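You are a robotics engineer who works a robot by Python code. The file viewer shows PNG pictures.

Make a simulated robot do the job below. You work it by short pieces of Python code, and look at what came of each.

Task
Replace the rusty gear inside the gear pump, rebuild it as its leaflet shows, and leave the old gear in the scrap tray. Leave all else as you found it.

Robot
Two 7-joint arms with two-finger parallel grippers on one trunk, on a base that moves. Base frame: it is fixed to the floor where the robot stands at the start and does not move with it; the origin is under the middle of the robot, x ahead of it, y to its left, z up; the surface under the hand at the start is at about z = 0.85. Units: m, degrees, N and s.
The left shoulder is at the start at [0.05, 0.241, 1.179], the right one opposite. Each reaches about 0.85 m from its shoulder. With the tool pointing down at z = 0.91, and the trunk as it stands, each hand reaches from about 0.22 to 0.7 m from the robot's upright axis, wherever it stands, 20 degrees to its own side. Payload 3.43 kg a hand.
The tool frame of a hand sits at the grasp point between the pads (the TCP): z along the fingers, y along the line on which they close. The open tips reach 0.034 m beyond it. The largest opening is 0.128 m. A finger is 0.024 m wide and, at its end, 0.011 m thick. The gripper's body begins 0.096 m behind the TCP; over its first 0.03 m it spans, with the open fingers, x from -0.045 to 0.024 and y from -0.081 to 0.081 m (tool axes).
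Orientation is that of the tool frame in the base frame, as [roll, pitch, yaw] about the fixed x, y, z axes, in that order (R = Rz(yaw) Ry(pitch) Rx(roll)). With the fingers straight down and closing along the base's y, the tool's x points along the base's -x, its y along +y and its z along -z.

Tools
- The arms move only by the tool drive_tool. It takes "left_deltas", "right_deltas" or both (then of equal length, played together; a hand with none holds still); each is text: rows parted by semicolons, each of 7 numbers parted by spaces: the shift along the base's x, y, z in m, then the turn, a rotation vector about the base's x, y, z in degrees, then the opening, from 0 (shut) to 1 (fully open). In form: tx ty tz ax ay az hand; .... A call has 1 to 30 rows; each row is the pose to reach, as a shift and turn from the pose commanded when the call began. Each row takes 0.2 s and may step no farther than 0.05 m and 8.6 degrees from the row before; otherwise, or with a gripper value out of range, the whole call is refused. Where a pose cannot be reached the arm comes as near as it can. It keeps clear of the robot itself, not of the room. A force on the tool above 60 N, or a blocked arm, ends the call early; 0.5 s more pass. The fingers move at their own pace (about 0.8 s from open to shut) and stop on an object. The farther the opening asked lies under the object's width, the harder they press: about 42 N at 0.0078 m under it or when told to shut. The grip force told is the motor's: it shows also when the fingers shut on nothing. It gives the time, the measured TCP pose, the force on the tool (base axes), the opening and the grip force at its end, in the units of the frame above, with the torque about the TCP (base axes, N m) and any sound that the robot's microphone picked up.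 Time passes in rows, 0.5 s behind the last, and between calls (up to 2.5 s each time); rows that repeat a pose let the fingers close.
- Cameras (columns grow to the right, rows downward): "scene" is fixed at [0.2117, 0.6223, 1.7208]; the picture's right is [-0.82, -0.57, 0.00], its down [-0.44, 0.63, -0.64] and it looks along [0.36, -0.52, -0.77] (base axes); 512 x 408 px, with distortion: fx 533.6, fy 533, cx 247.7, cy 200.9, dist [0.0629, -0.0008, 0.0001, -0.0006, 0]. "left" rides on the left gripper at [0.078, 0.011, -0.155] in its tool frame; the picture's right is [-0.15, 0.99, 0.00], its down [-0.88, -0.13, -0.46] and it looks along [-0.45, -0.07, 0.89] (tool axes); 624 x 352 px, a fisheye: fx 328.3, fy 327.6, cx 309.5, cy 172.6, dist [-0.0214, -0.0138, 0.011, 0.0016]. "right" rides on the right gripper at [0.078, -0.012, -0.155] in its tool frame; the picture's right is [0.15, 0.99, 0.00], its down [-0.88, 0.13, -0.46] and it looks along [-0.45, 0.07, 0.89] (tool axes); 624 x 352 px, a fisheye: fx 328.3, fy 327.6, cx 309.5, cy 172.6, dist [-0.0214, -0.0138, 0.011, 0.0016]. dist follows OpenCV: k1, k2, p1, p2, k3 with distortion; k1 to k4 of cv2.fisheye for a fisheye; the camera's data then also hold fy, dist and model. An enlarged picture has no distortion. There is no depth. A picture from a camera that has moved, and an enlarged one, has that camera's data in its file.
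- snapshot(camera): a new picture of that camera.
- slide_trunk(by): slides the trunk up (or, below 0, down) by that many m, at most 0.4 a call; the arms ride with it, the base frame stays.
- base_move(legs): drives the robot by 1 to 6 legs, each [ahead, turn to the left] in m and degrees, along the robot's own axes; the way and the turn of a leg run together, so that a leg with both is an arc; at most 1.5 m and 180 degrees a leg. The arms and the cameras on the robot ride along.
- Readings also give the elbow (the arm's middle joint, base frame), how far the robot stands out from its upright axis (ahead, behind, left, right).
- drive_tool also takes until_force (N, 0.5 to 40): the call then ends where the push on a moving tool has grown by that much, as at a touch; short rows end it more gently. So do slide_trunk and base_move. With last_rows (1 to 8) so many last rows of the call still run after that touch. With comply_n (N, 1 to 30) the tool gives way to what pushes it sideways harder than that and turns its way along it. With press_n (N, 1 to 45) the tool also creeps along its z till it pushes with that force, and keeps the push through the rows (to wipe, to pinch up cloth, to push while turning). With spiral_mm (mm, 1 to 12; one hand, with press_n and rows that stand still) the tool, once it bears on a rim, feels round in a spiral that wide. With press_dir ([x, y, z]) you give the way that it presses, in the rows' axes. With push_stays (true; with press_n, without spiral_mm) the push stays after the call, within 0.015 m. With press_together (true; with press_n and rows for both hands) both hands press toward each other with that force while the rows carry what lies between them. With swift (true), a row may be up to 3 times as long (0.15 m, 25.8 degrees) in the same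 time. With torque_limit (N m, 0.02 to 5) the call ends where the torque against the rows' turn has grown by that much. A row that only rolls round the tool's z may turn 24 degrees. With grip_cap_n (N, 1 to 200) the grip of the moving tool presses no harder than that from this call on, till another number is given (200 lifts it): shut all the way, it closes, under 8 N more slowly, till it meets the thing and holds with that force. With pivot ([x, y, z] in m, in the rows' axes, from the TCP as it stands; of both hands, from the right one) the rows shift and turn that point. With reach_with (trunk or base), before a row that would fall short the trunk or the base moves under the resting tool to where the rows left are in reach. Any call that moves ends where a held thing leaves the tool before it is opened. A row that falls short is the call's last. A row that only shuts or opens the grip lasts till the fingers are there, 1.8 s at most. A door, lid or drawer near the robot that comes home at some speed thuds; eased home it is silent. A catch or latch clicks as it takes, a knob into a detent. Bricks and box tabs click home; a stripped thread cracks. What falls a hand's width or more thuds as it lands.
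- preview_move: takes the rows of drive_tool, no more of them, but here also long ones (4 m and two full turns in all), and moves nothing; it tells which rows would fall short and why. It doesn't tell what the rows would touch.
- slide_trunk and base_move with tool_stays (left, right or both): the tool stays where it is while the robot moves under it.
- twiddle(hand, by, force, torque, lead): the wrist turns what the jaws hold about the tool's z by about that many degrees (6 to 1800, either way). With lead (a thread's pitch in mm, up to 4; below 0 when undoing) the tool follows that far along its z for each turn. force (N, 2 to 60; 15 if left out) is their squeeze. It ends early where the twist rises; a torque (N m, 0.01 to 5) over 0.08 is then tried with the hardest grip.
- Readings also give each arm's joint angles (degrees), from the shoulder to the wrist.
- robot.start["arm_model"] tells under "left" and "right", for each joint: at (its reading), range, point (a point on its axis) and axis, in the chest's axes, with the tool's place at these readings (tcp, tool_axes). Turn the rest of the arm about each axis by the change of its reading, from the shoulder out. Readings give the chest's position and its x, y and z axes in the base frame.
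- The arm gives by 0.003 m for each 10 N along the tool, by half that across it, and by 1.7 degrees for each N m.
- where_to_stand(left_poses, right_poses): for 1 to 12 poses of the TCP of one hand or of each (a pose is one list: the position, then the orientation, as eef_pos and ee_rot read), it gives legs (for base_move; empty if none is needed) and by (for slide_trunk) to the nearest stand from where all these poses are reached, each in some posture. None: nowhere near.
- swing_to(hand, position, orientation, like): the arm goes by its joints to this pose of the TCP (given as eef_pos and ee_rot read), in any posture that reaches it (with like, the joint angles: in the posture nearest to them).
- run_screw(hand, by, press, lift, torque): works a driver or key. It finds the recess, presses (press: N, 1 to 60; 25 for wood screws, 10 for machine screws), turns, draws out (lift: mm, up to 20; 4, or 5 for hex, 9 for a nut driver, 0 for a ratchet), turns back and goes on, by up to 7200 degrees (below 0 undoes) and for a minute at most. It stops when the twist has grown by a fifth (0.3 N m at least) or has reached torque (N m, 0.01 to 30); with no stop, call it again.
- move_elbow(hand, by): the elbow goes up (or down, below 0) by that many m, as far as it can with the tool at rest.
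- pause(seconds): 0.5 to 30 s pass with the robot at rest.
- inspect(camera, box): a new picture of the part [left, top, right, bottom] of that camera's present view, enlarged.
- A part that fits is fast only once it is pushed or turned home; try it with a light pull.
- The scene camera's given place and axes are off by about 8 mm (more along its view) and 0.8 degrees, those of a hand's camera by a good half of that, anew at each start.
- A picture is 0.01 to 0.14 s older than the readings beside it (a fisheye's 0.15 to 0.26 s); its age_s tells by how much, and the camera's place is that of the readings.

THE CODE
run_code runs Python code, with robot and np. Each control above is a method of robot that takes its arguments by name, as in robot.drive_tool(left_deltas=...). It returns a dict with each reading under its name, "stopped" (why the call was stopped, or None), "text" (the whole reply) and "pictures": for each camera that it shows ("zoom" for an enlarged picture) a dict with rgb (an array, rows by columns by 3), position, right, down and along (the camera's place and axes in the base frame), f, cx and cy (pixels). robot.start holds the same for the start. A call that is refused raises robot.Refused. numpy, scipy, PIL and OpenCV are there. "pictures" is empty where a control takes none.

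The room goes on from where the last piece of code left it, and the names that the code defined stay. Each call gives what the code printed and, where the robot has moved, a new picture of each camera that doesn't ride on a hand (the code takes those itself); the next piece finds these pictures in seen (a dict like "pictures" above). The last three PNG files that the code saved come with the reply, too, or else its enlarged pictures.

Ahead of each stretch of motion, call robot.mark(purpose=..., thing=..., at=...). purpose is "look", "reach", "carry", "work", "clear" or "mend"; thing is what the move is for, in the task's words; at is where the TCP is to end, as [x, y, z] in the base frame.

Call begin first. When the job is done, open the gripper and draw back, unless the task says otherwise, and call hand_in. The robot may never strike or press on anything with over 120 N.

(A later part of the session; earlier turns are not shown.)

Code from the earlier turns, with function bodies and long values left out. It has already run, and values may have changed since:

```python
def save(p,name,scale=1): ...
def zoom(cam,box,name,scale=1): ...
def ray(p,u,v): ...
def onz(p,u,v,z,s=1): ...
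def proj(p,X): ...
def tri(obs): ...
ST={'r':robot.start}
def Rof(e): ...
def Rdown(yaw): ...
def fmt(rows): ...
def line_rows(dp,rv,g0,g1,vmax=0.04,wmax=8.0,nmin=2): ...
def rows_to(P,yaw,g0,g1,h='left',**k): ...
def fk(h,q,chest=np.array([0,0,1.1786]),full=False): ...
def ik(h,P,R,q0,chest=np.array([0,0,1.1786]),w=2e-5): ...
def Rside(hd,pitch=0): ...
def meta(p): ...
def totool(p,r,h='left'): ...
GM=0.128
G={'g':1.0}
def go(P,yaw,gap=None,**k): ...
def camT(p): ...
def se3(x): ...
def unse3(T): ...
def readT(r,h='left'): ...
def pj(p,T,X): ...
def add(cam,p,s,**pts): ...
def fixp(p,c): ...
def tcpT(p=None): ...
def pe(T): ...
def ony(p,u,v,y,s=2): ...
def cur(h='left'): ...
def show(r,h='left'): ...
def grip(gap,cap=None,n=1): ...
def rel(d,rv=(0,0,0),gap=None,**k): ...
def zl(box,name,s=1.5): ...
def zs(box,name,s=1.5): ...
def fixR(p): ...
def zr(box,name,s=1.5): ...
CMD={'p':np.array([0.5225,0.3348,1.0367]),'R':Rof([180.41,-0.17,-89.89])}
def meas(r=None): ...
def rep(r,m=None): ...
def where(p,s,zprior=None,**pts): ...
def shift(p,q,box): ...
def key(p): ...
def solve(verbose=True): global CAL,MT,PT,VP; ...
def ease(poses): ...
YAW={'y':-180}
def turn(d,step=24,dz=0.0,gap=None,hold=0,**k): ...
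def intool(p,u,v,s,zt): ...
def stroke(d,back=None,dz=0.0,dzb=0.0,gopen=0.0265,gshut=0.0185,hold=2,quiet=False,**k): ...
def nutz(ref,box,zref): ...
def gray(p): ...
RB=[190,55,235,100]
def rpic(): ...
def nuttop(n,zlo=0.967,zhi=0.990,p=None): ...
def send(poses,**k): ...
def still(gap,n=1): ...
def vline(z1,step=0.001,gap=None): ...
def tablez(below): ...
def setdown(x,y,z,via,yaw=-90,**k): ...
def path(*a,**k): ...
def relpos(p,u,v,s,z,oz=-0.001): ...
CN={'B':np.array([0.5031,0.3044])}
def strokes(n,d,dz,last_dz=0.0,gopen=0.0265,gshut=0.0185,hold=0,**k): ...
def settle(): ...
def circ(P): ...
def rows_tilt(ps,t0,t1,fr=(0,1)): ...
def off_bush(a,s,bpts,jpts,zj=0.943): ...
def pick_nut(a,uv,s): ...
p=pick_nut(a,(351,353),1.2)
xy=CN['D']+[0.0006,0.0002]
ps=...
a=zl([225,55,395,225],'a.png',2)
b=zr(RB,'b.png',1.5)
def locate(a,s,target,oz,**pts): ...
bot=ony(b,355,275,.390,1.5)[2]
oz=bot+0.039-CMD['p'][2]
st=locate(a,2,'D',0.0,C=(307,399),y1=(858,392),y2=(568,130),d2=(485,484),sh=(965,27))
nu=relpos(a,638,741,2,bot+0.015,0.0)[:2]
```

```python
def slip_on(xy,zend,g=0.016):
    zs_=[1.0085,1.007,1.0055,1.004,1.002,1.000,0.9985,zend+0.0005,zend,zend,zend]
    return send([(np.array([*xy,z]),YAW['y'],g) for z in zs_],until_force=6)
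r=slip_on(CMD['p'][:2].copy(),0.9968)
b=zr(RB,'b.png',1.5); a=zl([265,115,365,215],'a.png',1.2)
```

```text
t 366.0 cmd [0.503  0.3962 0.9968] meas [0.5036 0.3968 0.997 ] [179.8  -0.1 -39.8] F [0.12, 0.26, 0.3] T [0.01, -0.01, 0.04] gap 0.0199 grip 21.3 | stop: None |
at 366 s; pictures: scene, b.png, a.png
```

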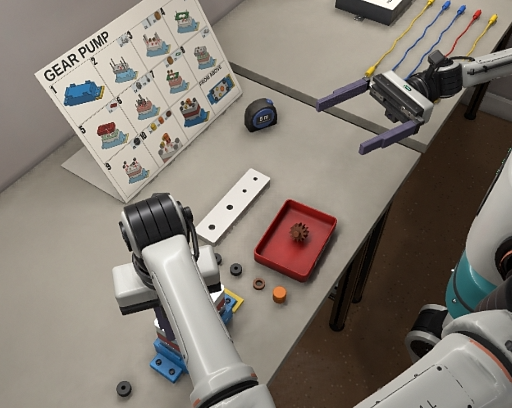

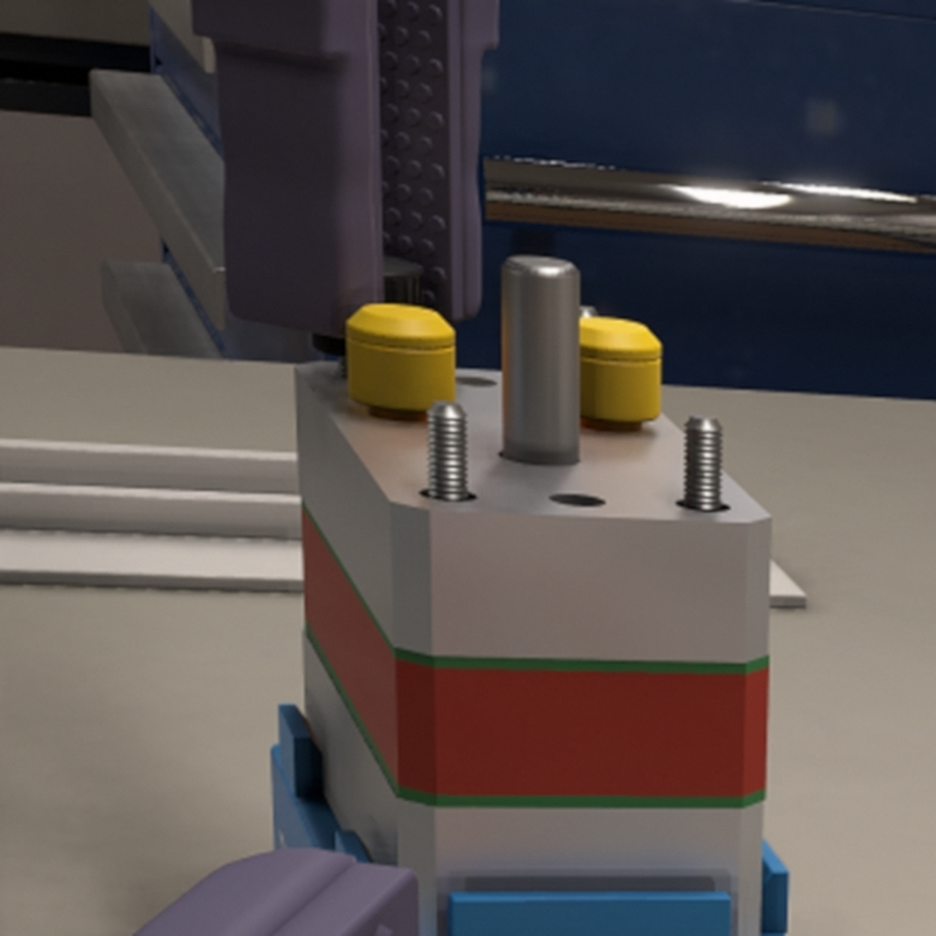

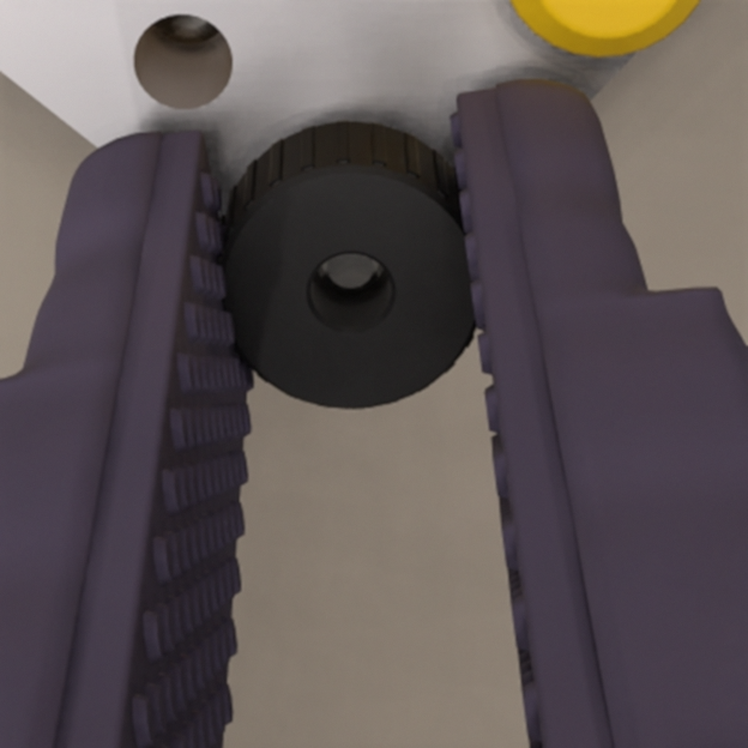

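```python
robot.mark(purpose='work',thing='thumb nut',at=[0.5043,0.3969,0.993])
bD0=b
r=turn(-92,dz=-0.0009,hold=2)
r=strokes(3,-92,-0.000256,gshut=0.0175,hold=0,torque_limit=0.12)
b=zr(RB,'b.png',1.5); a=zl([265,115,365,215],'a.png',1.2)
```

```text
t 367.5 cmd [0.503  0.3962 0.9959] meas [0.5027 0.3958 0.9964] [ 179.9    0.1 -131.9] F [-2.4, -0.84, 2.25] T [0.09, 0.17, 0.03] gap 0.0199 grip 21.1 | stop: None | 
t 377.0 z 0.9951 F [-3.4, -0.6, 2.7] Tz 0.01 grip 10.8
at 377 s; pictures: scene, b.png, a.png
```

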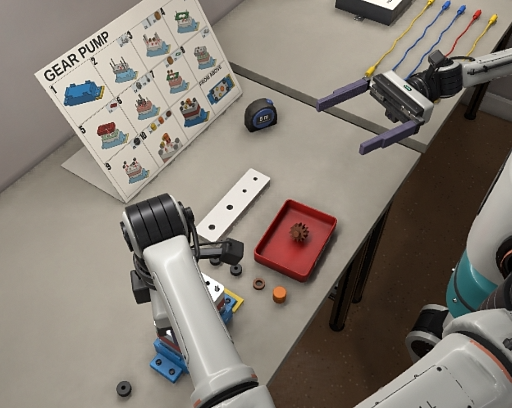

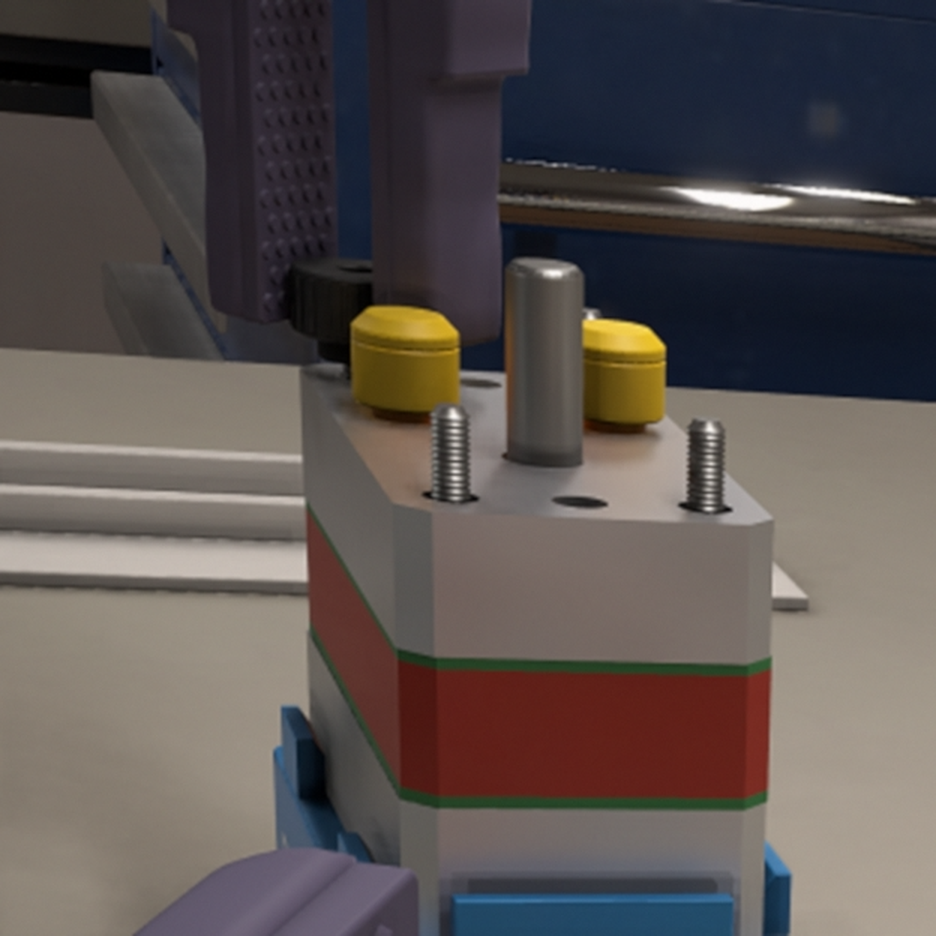

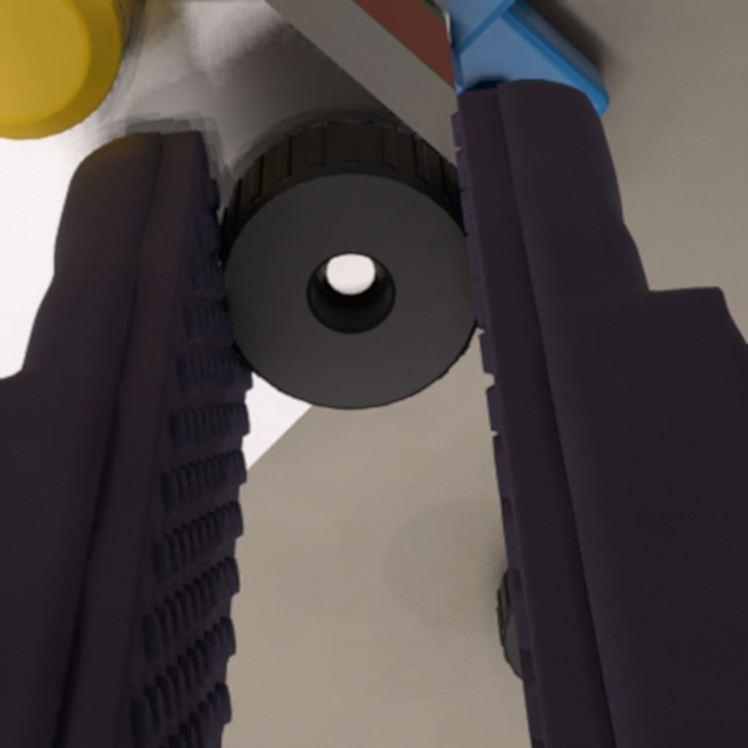

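```python
def strokes(n,d,dz,last_dz=0.0,gopen=0.0265,gshut=0.0175,hold=0,dxy=(0,0),**k):
    rows=[];z=0;m=int(np.ceil(abs(d)/23.9)); x=y=0
    for j in range(n):
        rows.append([x,y,z,0,0,0,gopen/GM]); x,y=dxy; rows+=[[x,y,z,0,0,-d*i/m,gopen/GM] for i in range(1,m+1)]
        rows.append([x,y,z,0,0,-d,gshut/GM]); e=dz+(last_dz if j==n-1 else 0)
        rows+=[[x,y,z+e*i/m,0,0,-d+d*i/m,gshut/GM] for i in range(1,m+1)]; z+=e
    rows+=[rows[-1]]*hold
    r=robot.drive_tool(left_deltas=fmt(rows),**k); ST['r']=r; G['g']=gshut/GM; ST['rows']=rows
    if r['stopped'] is None: CMD['p']=CMD['p']+[x,y,z]
    if r['stopped'] is None and 'heard' not in r['text']: print('t',r['clock'],'z',round(CMD['p'][2],4),'F',r.get('left_mean force',r['left_wrist_force']),'T',r['left_wrist_torque'],'grip',r['left_grip_force'])
    else: rep(r)
    return r
for i in range(3):
    r=strokes(3,-92,-0.000256,dxy=(-0.0003,0) if i==0 else (0,0),torque_limit=0.1)
    if r['stopped']: break
b=zr(RB,'b.png',1.5); a=zl([265,115,365,215],'a.png',1.2)
```

```text
t 387.0 z 0.9944 F [-1.1, 0.3, -0.4] T [-0.02, 0.01, -0.03] grip 10.7
t 396.7 z 0.9936 F [0.1, 0.3, 0.7] T [-0.02, -0.03, 0.02] grip 11.7
t 406.3 z 0.9928 F [-0.2, -0.1, 0.7] T [0.02, -0.02, -0.01] grip 11.7
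at 406 s; pictures: scene, b.png, a.png
```

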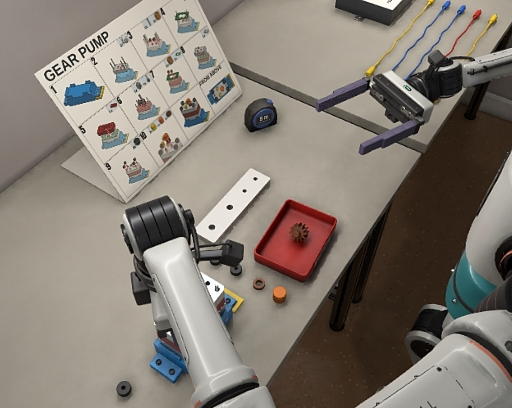

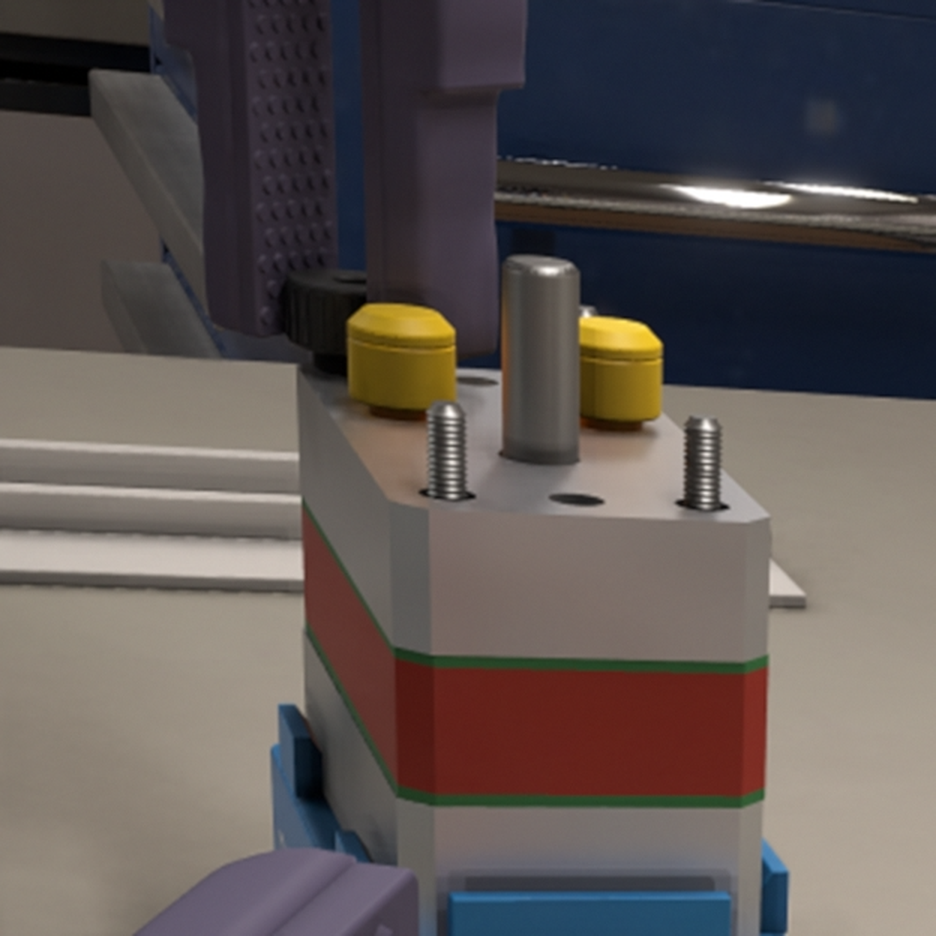

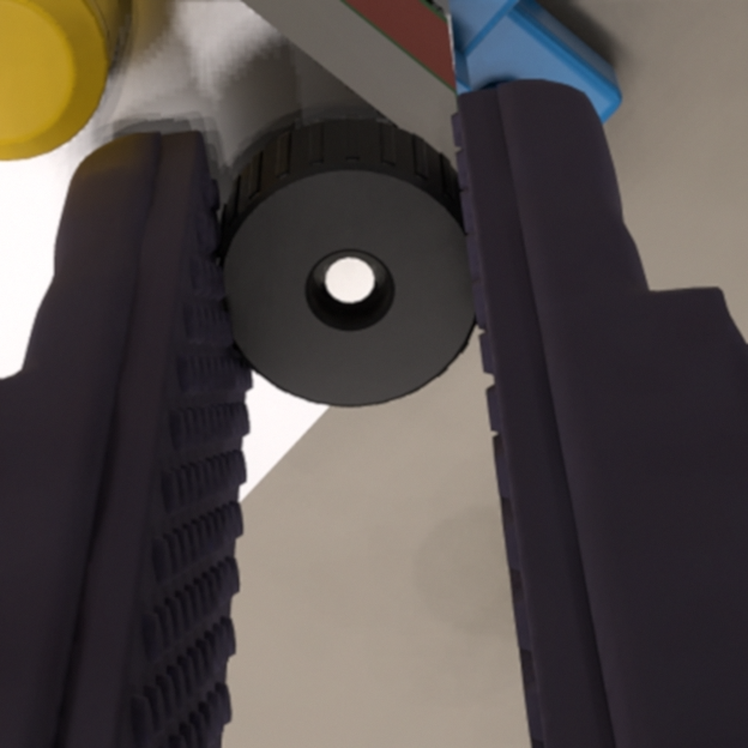

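```python
for i in range(2):
    r=strokes(3,-92,-0.000256,torque_limit=0.08)
    if r['stopped']: break
print(r['left_ee_rot'],r['left_joint angles'])
b=zr(RB,'b.png',1.5)
```

```text
t 415.4 cmd [0.5027 0.3962 0.9928] meas [0.5029 0.3969 0.9919] [ 179.9    0.1 -125.2] F [-0.1, 0.0, 0.2] T [-0.03, -0.06, -0.06] gap 0.02 grip 11.9 | stop: stopped in row 30 (left hand): the torque grew by the amount asked; the commanded pose is now the measured one | stopped in row 30 (left hand): the torque grew by the amount asked; the commanded pose is now the measured one
[179.9, 0.1, -125.2] [96.7, 71.8, -90.0, 101.9, -86.7, 95.8, -94.9]
at 415 s; pictures: scene, b.png
```

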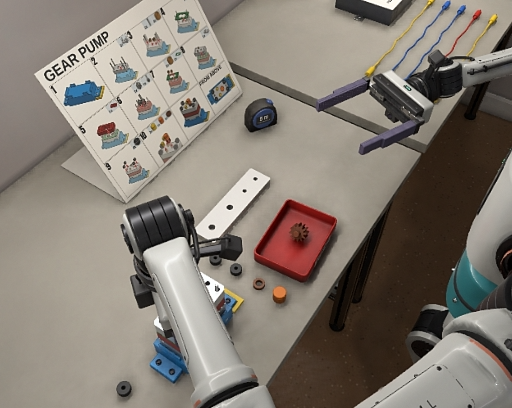

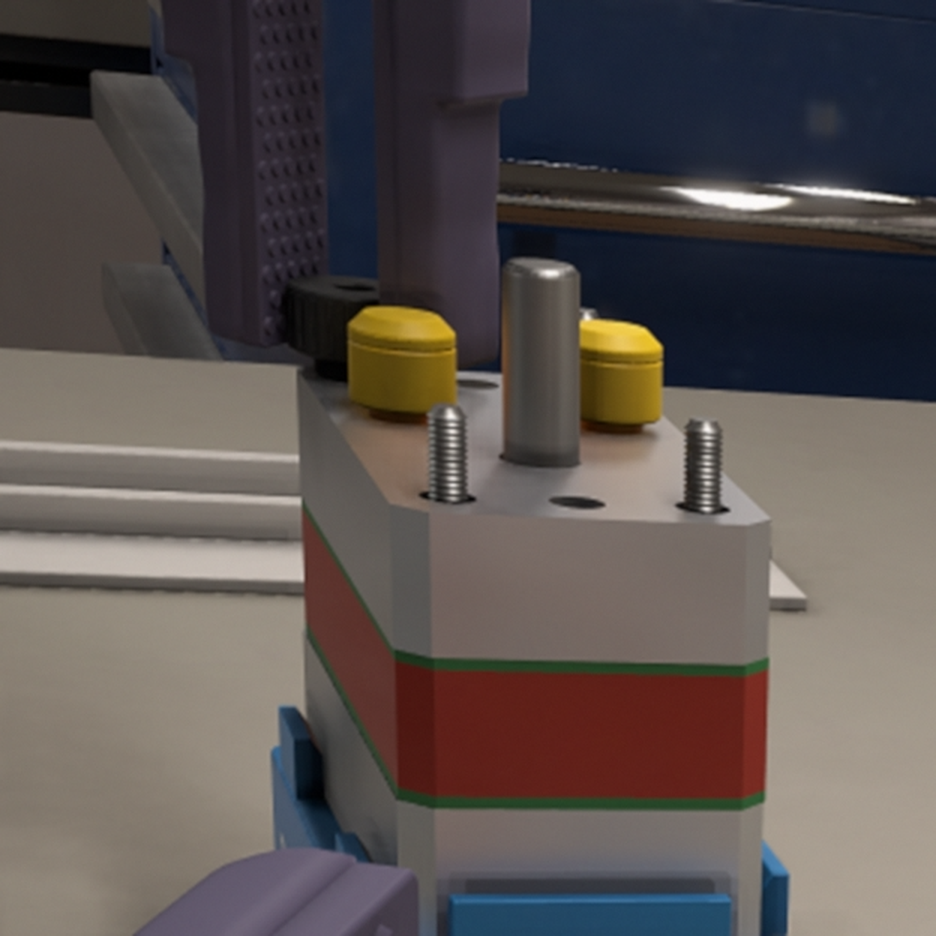

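```python
def resync(r,keepxy=True):
    e=pe(tcpT())[1]; y=0.5*(((r['left_ee_rot'][2]-YAW['y']+180)%360-180)+((e[2]-YAW['y']+180)%360-180))+YAW['y']
    YAW['y']=round(y,2); m=meas(r); CMD['p']=m.copy(); print('resync',CMD['p'],YAW['y'])
def regrip(back,g=0.0):
    n=int(np.ceil(abs(back)/23.9)); rows=[[0,0,0,0,0,0,0.0265/GM]]+[[0,0,0,0,0,back*i/n,0.0265/GM] for i in range(1,n+1)]+[[0,0,0,0,0,back,g/GM]]
    r=robot.drive_tool(left_deltas=fmt(rows)); ST['r']=r; G['g']=g/GM; YAW['y']+=back; rep(r); return r
resync(r)
r=regrip(55)
y0=YAW['y']
r=turn(-45,step=3,torque_limit=0.2)
if r['stopped']: resync(r)
print('turned',YAW['y']-y0)
```

```text
resync [0.5029 0.3969 0.9919] -125.18
t 417.3 cmd [0.5029 0.3969 0.9919] meas [0.5025 0.3969 0.9926] [179.9   0.2 -70. ] F [0.5, 1.6, -0.4] T [0.06, 0.0, 0.04] gap 0.0203 grip 41.8 | stop: None | 
t 421.9 cmd [0.5029 0.3969 0.9919] meas [0.5032 0.3966 0.9919] [180.1   0.1 -99.2] F [0.0, 1.4, 0.9] T [-0.02, -0.01, -0.08] gap 0.0197 grip 42.0 | stop: stopped in row 11 (left hand): the torque grew by the amount asked; the commanded pose is now the measured one | stopped in row 11 (left hand): the torque grew by the amount asked; the commanded pose is now the measured one
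resync [0.5032 0.3966 0.9919] -99.21
turned -29.029999999999987
at 422 s; pictures: scene
```

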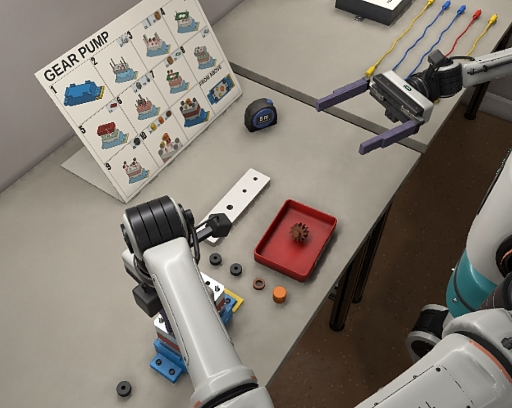

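```python
for i in range(3):
    r=turn(-4,step=2,hold=1)
    if r['left_wrist_torque'][2]>0.27: break
```

```text
t 422.6 cmd [0.5032 0.3966 0.9919] meas [0.5029 0.397  0.9922] [ 180.     0.  -102.4] F [-0.1, -0.7, 0.4] T [0.0, 0.01, 0.26] gap 0.0197 grip 41.8 | stop: None | 
t 423.3 cmd [0.5032 0.3966 0.9919] meas [0.5032 0.3972 0.9921] [ 180.1    0.1 -106.2] F [-0.5, -0.6, -0.1] T [-0.01, 0.02, 0.29] gap 0.0197 grip 42.0 | stop: None |
at 423 s; pictures: scene
```

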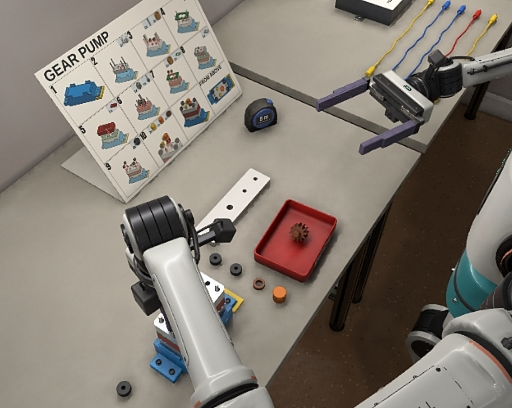

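```python
robot.mark(purpose='clear',thing='thumb nut',at=[0.5043,0.3969,1.03])
r=send(still(0.0265))
robot.mark(purpose='reach',thing='thumb nut',at=[0.58,0.215,0.889])
ps=path([[*CMD['p'][:2],1.035],[0.572,0.26,1.035],[0.5803,0.2155,0.98],[0.5803,0.2155,0.911]],gap=0.030,gfrac=(0.2,0.6),rad=0.022,vend=0.006,yaw=0,yfrac=(0.08,0.88)); print(len(ps))
r=send(ps); settle()
a=zl([255,85,375,205],'a.png',1.2); b=zr(RB,'b.png',1.2)
```

```text
t 424.0 cmd [0.5032 0.3966 0.9919] meas [0.5027 0.3973 0.9922] [ 179.9    0.1 -106.8] F [0.26, -0.17, 0.03] T [0.0, -0.01, 0.02] gap 0.0262 grip 0.0 | stop: None | 
19
t 428.3 cmd [0.5803 0.2155 0.911 ] meas [0.5796 0.2158 0.9109] [180.1   0.2   0.1] F [-0.2, 0.1, -0.1] T [-0.01, -0.03, 0.01] gap 0.0292 grip 0.1 | stop: None | 
t 428.8 cmd [0.5803 0.2155 0.911 ] meas [0.5796 0.2156 0.9113] [180.1   0.2   0. ] F [-0.23, -0.17, 0.22] T [-0.02, -0.03, 0.02] gap 0.0292 grip 0.1 | stop: None |
at 429 s; pictures: scene, a.png, b.png
```

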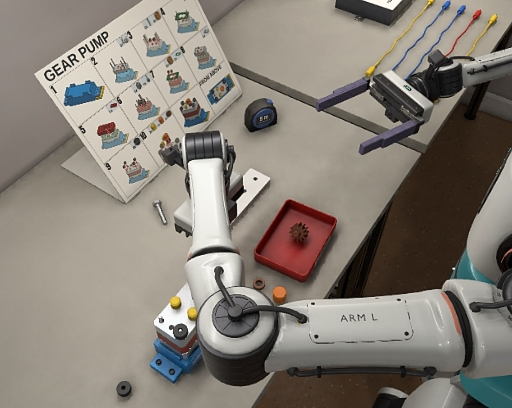

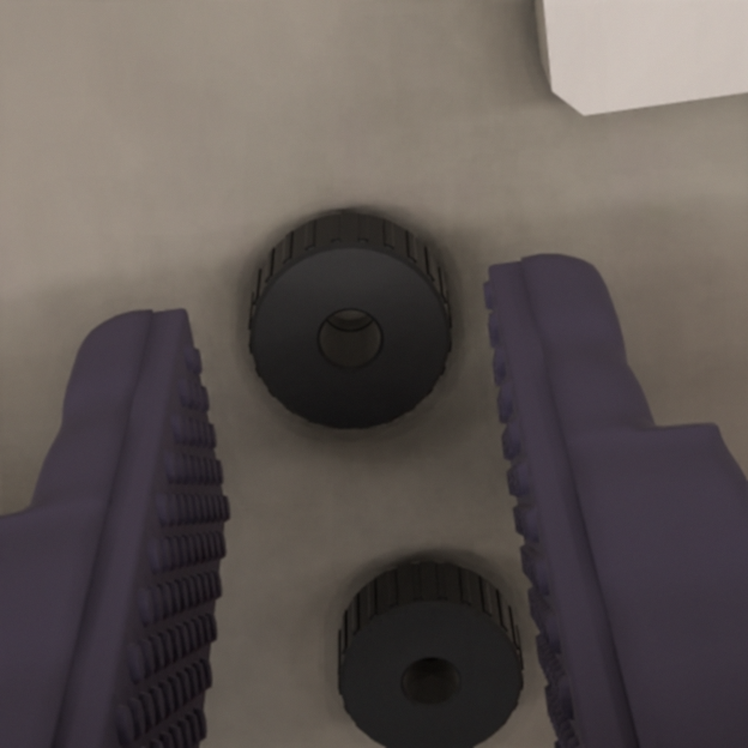

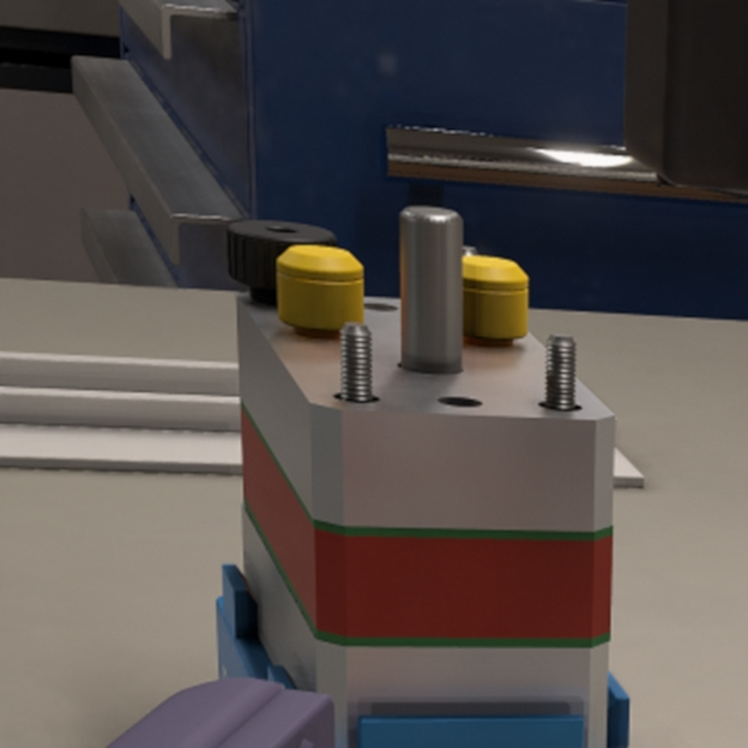

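```python
p=pick_nut(a,(350,338),1.2)
robot.mark(purpose='carry',thing='thumb nut',at=[0.5432,0.305,0.997])
xy=np.array([0.5430,0.3046])
ps=path([[p[0],p[1],0.98],[0.565,0.26,1.032],[*xy,1.032],[*xy,1.0105]],yaw=90,yfrac=(0.1,0.92),rad=0.018,vend=0.004,acc=0.009); print(len(ps))
r=send(ps); settle()
a=zl([225,35,415,225],'a.png',2); b=zr(RB,'b.png',1.5)
```

```text
nut rel [ 0.0015  0.0001 -0.    ]
t 429.8 cmd [0.5818 0.2156 0.8893] meas [0.5807 0.2167 0.8896] [180.1   0.3   0. ] F [-0.6, -0.3, 0.0] T [0.01, 0.02, -0.04] gap 0.0292 grip 0.0 | stop: None | 
t 430.8 cmd [0.5818 0.2156 0.8893] meas [0.5802 0.2159 0.889 ] [180.1   0.3   0.7] F [-0.21, -0.1, 0.08] T [-0.01, -0.02, 0.0] gap 0.0209 grip 25.3 | stop: None | 
18
t 434.7 cmd [0.543  0.3046 1.0105] meas [0.5431 0.3046 1.0109] [180.1  -0.2  90.4] F [1.0, 0.1, 0.0] T [-0.01, -0.03, -0.06] gap 0.021 grip 25.2 | stop: None | 
t 435.2 cmd [0.543  0.3046 1.0105] meas [0.543  0.3046 1.011 ] [180.1  -0.2  90.4] F [0.1, 0.0, -0.03] T [0.0, 0.0, -0.04] gap 0.021 grip 24.6 | stop: None |
at 435 s; pictures: scene, a.png, b.png
```

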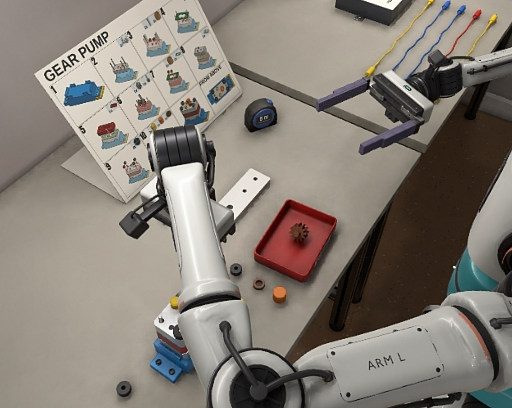

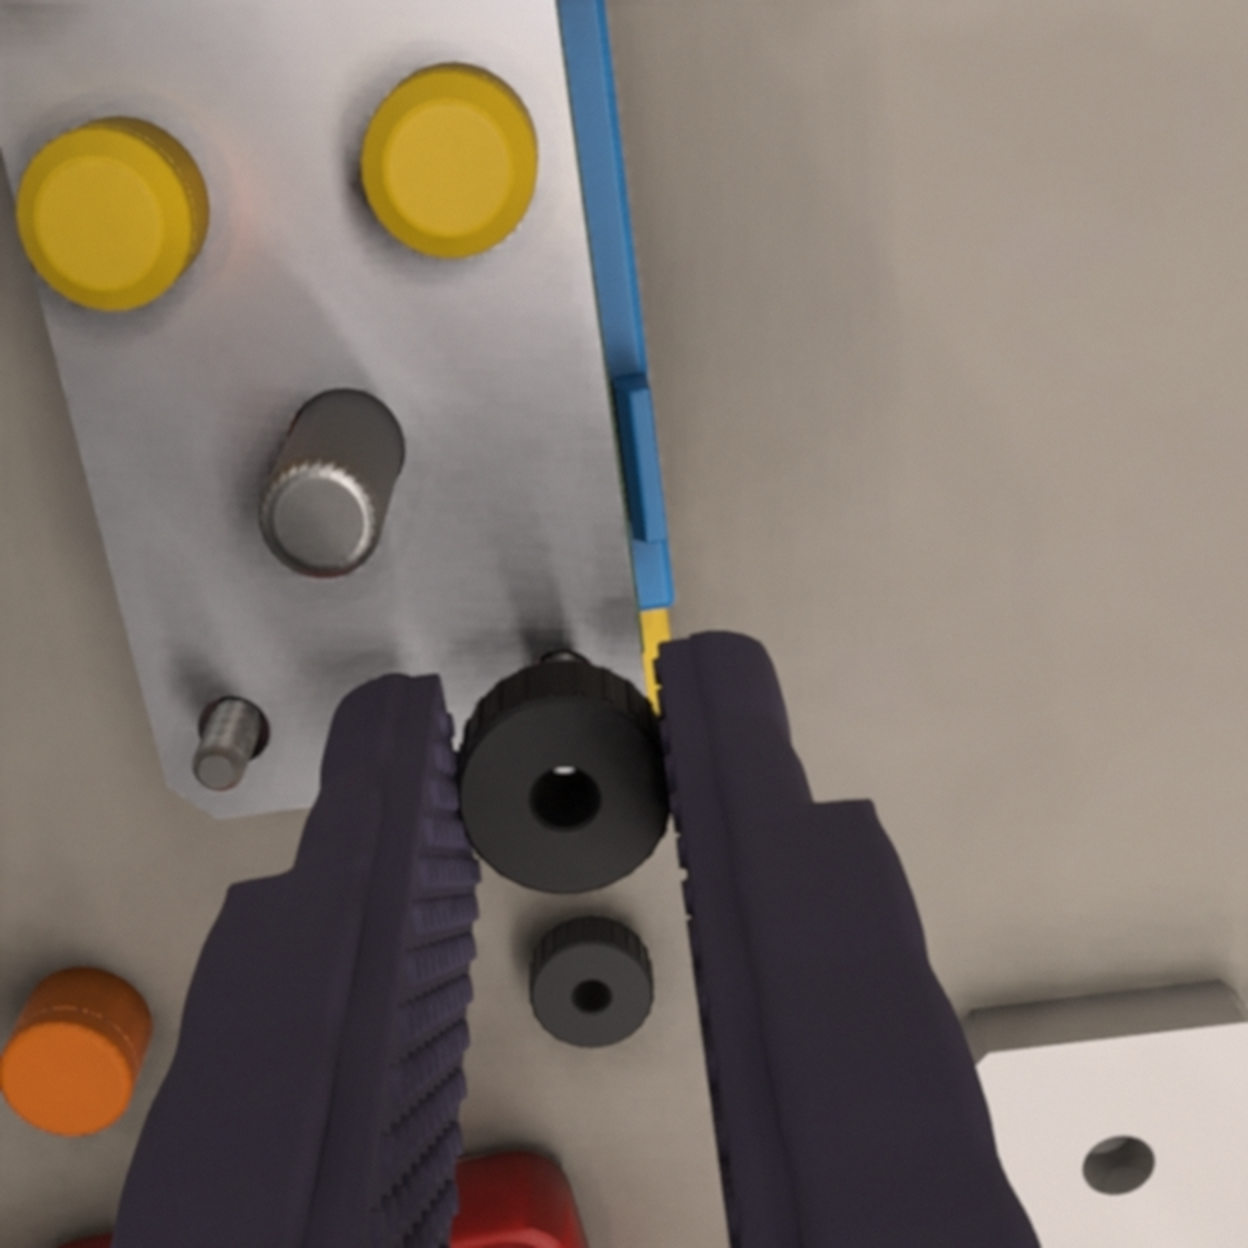

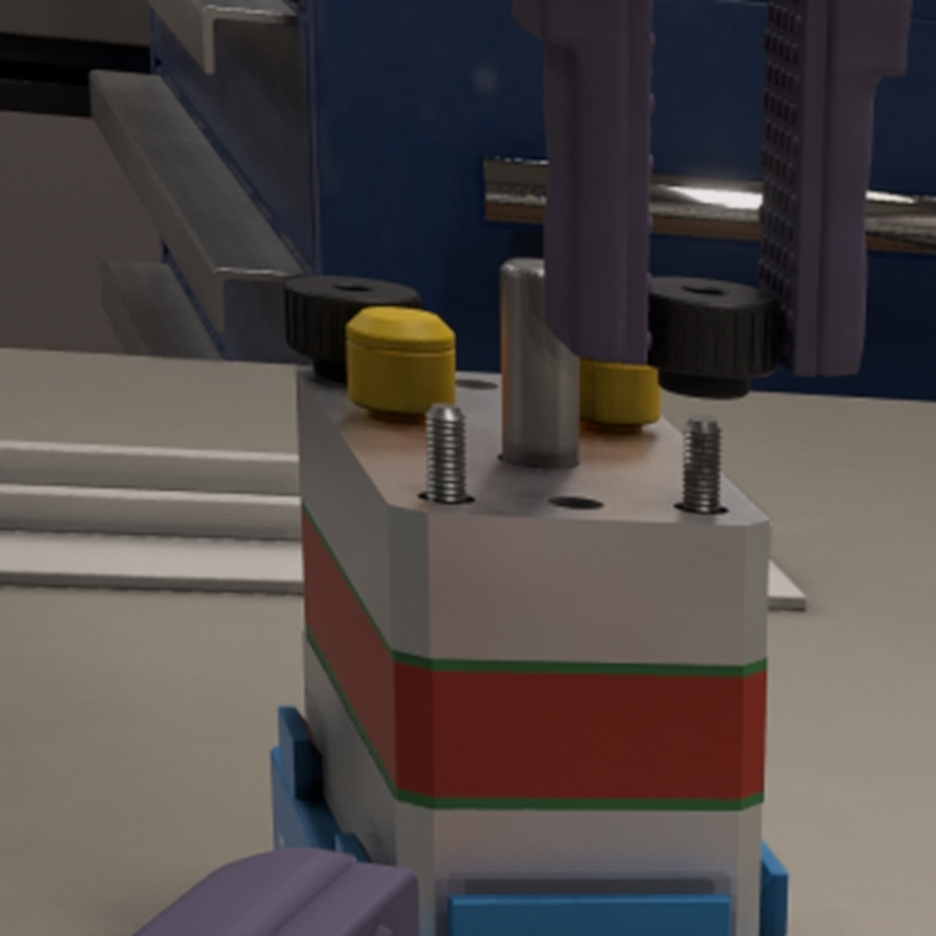

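```python
bot=ony(b,704,398,.298,1.5)[2]; print('hub',bot,bot+0.039-CMD['p'][2],'x hub/stud',ony(b,704,385,.305,1.5)[0],ony(b,702,425,.305,1.5)[0])
for oz in (0,0.0006):
    st=locate(a,2,'A',oz,B=(216,770),y1=(98,222),y2=(446,167),sh=(319,521))
    nu=relpos(a,566,798,2,bot+0.015,oz)[:2]; print('stud',st,'nut',nu,st-nu)
```

```text
hub 0.9715995164138125 9.951641381245047e-05 x hub/stud 0.5435075826402413 0.54331908482638
scale 0.9966 yaw -0.09 res mm [[-0.21, -0.33], [0.02, -0.18], [0.1, 0.01], [0.09, 0.5]]
stud [0.0001 0.0007] nut [0.0001 0.0003] [-0.      0.0003]
scale 0.9996 yaw -0.09 res mm [[-0.17, -0.22], [0.06, -0.25], [0.03, -0.06], [0.08, 0.53]]
stud [-0.      0.0005] nut [0.0001 0.0001] [-0.0001  0.0005]
at 435 s; pictures: none, as the robot has not moved
```

```python
r=slip_on(CMD['p'][:2]+[-0.0001,0.0003],0.9966)
assert r['stopped'] is None
robot.mark(purpose='work',thing='thumb nut',at=[0.5432,0.305,0.993])
print(nuttop('A',zlo=0.968,zhi=0.977))
r=turn(-270,dz=-0.001,torque_limit=0.1)
for i in range(5):
    if r['stopped']: break
    r=strokes(1,-270,-0.0007,torque_limit=0.08)
if r['stopped']: resync(r); print(r['left_joint angles'])
b=zr(RB,'b.png',1.5)
```

```text
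t 437.6 cmd [0.5429 0.3049 0.9966] meas [0.5422 0.3057 0.9974] [180.1  -0.1  90.4] F [0.51, 0.27, 0.6] T [-0.03, -0.02, -0.01] gap 0.021 grip 24.5 | stop: None | 
(np.float64(0.9724), 18.3)
t 440.5 cmd [0.5429 0.3049 0.9956] meas [0.543  0.3052 0.9959] [ 180.     0.3 -179.7] F [0.7, 0.7, 3.8] T [0.02, 0.02, 0.01] gap 0.021 grip 24.6 | stop: None | 
t 447.7 z 0.9949 F [0.6, -1.7, -0.6] T [0.03, 0.0, 0.04] grip 16.4
t 454.6 z 0.9942 F [1.0, -0.1, 1.6] T [-0.06, -0.08, -0.02] grip 17.0
t 461.1 z 0.9935 F [0.5, 0.1, 0.0] T [-0.01, 0.03, 0.02] grip 16.7
t 468.2 z 0.9928 F [-0.1, -1.0, 0.0] T [-0.01, -0.03, 0.0] grip 16.7
t 473.5 cmd [0.5429 0.3049 0.9928] meas [0.543  0.306  0.9925] [180.1   0.2   8.3] F [0.3, -0.6, 0.8] T [0.0, 0.01, -0.04] gap 0.021 grip 16.9 | stop: stopped in row 20 (left hand): the torque grew by the amount asked; the commanded pose is now the measured one | stopped in row 20 (left hand): the torque grew by the amount asked; the commanded pose is now the measured one
resync [0.543  0.306  0.9925] -351.7
[90.9, 56.3, -84.0, 98.0, -88.4, 96.9, 50.1]
at 473 s; pictures: scene, b.png
```

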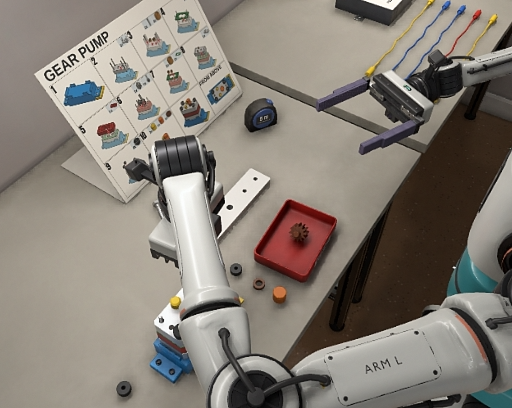

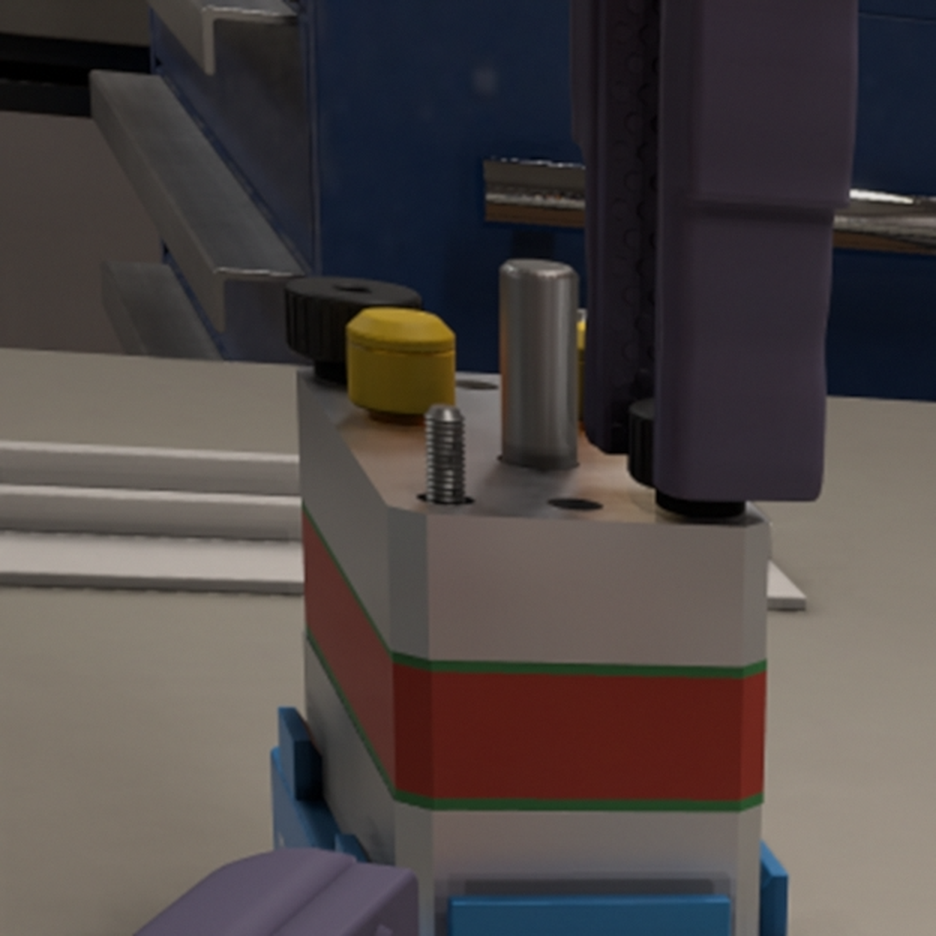

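```python
YAW['y']=8.3
def resync(r):
    q7=r['left_joint angles'][6]; guess=q7-42
    e=pe(tcpT())[1]; w=lambda a:(a-guess+180)%360-180+guess
    YAW['y']=round(0.5*(w(r['left_ee_rot'][2])+w(e[2])),2); CMD['p']=meas(r).copy(); print('resync',CMD['p'],YAW['y'])
def snug(first=-18,room=60):
    y0=YAW['y']; r=send(still(0.0,1)); r=turn(first,step=4.5,hold=1)
    while r['left_wrist_torque'][2]<0.235 and y0-YAW['y']<room-3:
        need=np.clip((0.26-r['left_wrist_torque'][2])/0.0085,3,18); need=min(need,room-(y0-YAW['y']))
        r=turn(-float(round(need,1)),step=4.5,hold=1)
    print('snugged by',YAW['y']-y0,'Tz',r['left_wrist_torque'][2]); return r
r=snug()
```

```text
t 474.2 cmd [0.543  0.306  0.9925] meas [0.543  0.306  0.9925] [180.1   0.2   8.3] F [0.28, -0.11, 0.05] T [0.01, -0.01, 0.02] gap 0.0206 grip 40.3 | stop: None | 
t 475.3 cmd [0.543  0.306  0.9925] meas [0.5425 0.3062 0.9925] [180.    0.2  -9.6] F [-0.2, 0.1, -0.6] T [0.02, 0.01, 0.14] gap 0.0206 grip 40.6 | stop: None | 
t 476.4 cmd [0.543  0.306  0.9925] meas [0.5429 0.306  0.9923] [180.    0.2 -23.3] F [0.0, -0.6, -0.9] T [-0.02, 0.02, 0.29] gap 0.0206 grip 40.7 | stop: None | 
snugged by -32.099999999999994 Tz 0.29
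at 476 s; pictures: scene
```

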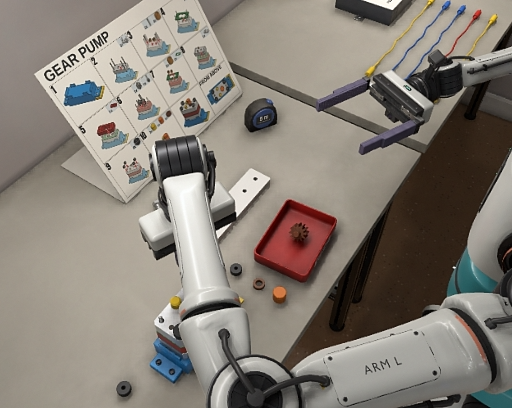

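```python
robot.mark(purpose='clear',thing='thumb nut',at=[0.5432,0.305,1.03])
r=send(still(0.0265))
robot.mark(purpose='reach',thing='thumb nut',at=[0.555,0.49,0.889])
ps=path([[*CMD['p'][:2],1.035],[0.555,0.445,1.03],[0.5555,0.4905,0.98],[0.5555,0.4905,0.911]],gap=0.030,gfrac=(0.2,0.6),rad=0.022,vend=0.006,yaw=-90,yfrac=(0.08,0.8)); print(len(ps))
r=send(ps); settle()
a=zl([255,85,375,205],'a.png',1.2); b=zr(RB,'b.png',1.2)
```

```text
t 477.4 cmd [0.543  0.306  0.9925] meas [0.5427 0.3054 0.992 ] [180.    0.2 -24. ] F [-0.14, 0.1, 0.0] T [-0.05, 0.04, 0.03] gap 0.0268 grip 0.1 | stop: None | 
14
t 480.5 cmd [0.5555 0.4905 0.911 ] meas [0.5561 0.4903 0.9122] [180.2   0.3 -90.1] F [0.5, -0.2, 0.4] T [0.01, 0.03, 0.02] gap 0.0297 grip 0.1 | stop: None | 
t 481.0 cmd [0.5555 0.4905 0.911 ] meas [0.5562 0.4901 0.9127] [180.3   0.2 -90.1] F [-0.63, -0.11, 0.23] T [-0.04, 0.0, -0.01] gap 0.0297 grip 0.0 | stop: None |
at 481 s; pictures: scene, a.png, b.png
```

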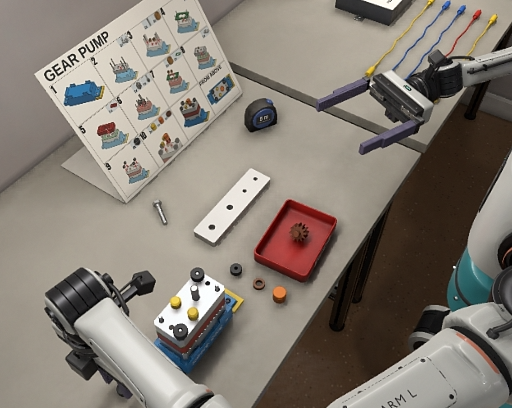

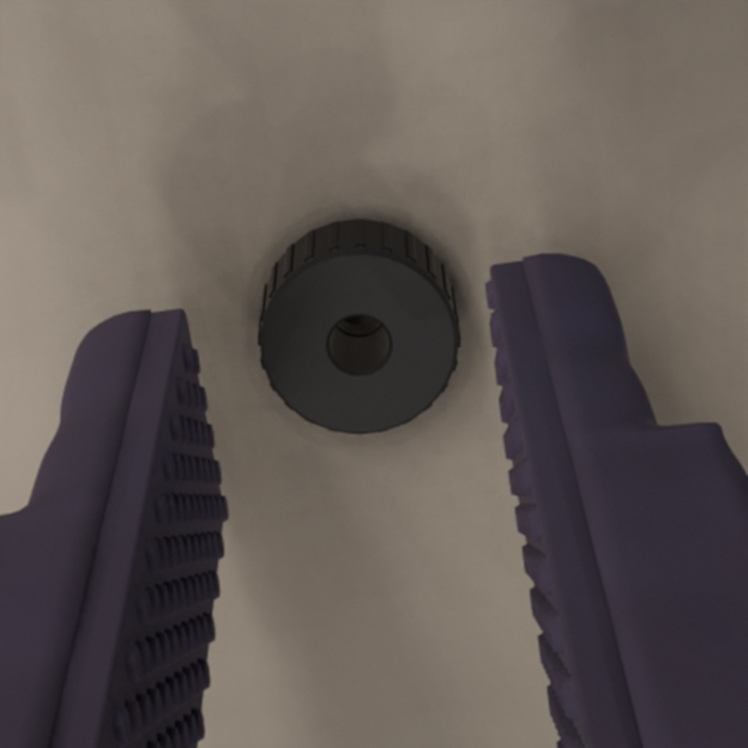

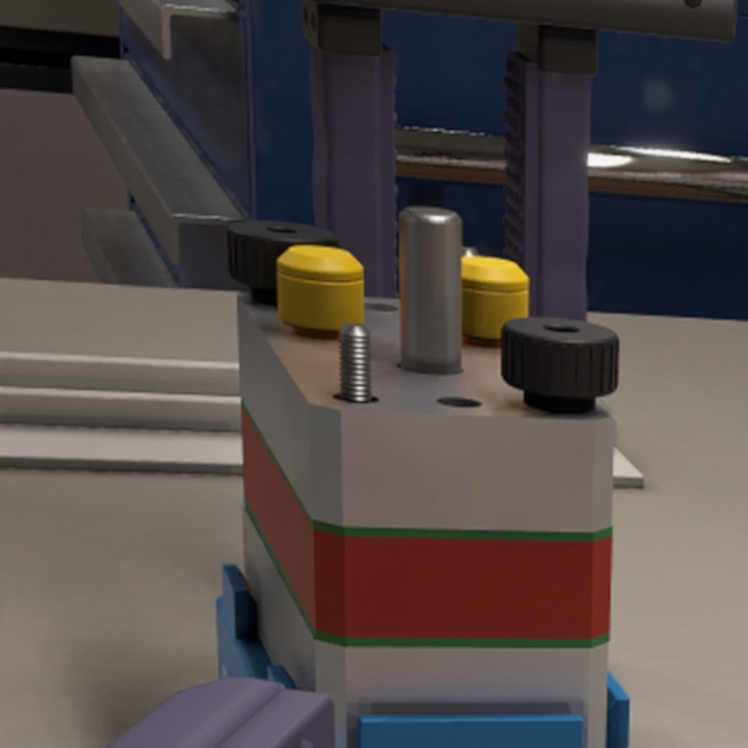

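```python
p=pick_nut(a,(359,344),1.2)
robot.mark(purpose='carry',thing='thumb nut',at=[0.5433,0.3969,0.997])
xy=np.array([0.5428,0.3968])
ps=path([[p[0],p[1],0.98],[0.549,0.44,1.028],[*xy,1.028],[*xy,1.0105]],yaw=-48.5,yfrac=(0.12,0.9),rad=0.02,vend=0.004,acc=0.009); print(len(ps))
r=send(ps); settle()
a=zl([245,45,435,235],'a.png',2); b=zr(RB,'b.png',1.5)
```

```text
nut rel [-0.0008 -0.0007  0.    ]
t 482.1 cmd [0.5547 0.4898 0.8893] meas [0.5545 0.4891 0.8907] [180.2   0.3 -90. ] F [-0.8, -1.3, 0.1] T [0.01, 0.0, 0.02] gap 0.0297 grip 0.1 | stop: None | 
t 483.1 cmd [0.5547 0.4898 0.8893] meas [0.5546 0.4889 0.8906] [180.2   0.3 -90. ] F [-0.12, -0.01, -0.05] T [0.01, 0.0, 0.0] gap 0.0197 grip 20.0 | stop: None | 
11
t 485.6 cmd [0.5428 0.3968 1.0105] meas [0.5421 0.3952 1.0124] [180.    0.2 -48.4] F [0.9, 0.4, 0.3] T [-0.04, -0.01, 0.01] gap 0.0197 grip 21.2 | stop: None | 
t 486.1 cmd [0.5428 0.3968 1.0105] meas [0.5421 0.3954 1.0126] [180.    0.2 -48.5] F [0.05, 0.0, -0.08] T [0.03, 0.01, -0.01] gap 0.0197 grip 20.5 | stop: None |
at 486 s; pictures: scene, a.png, b.png
```

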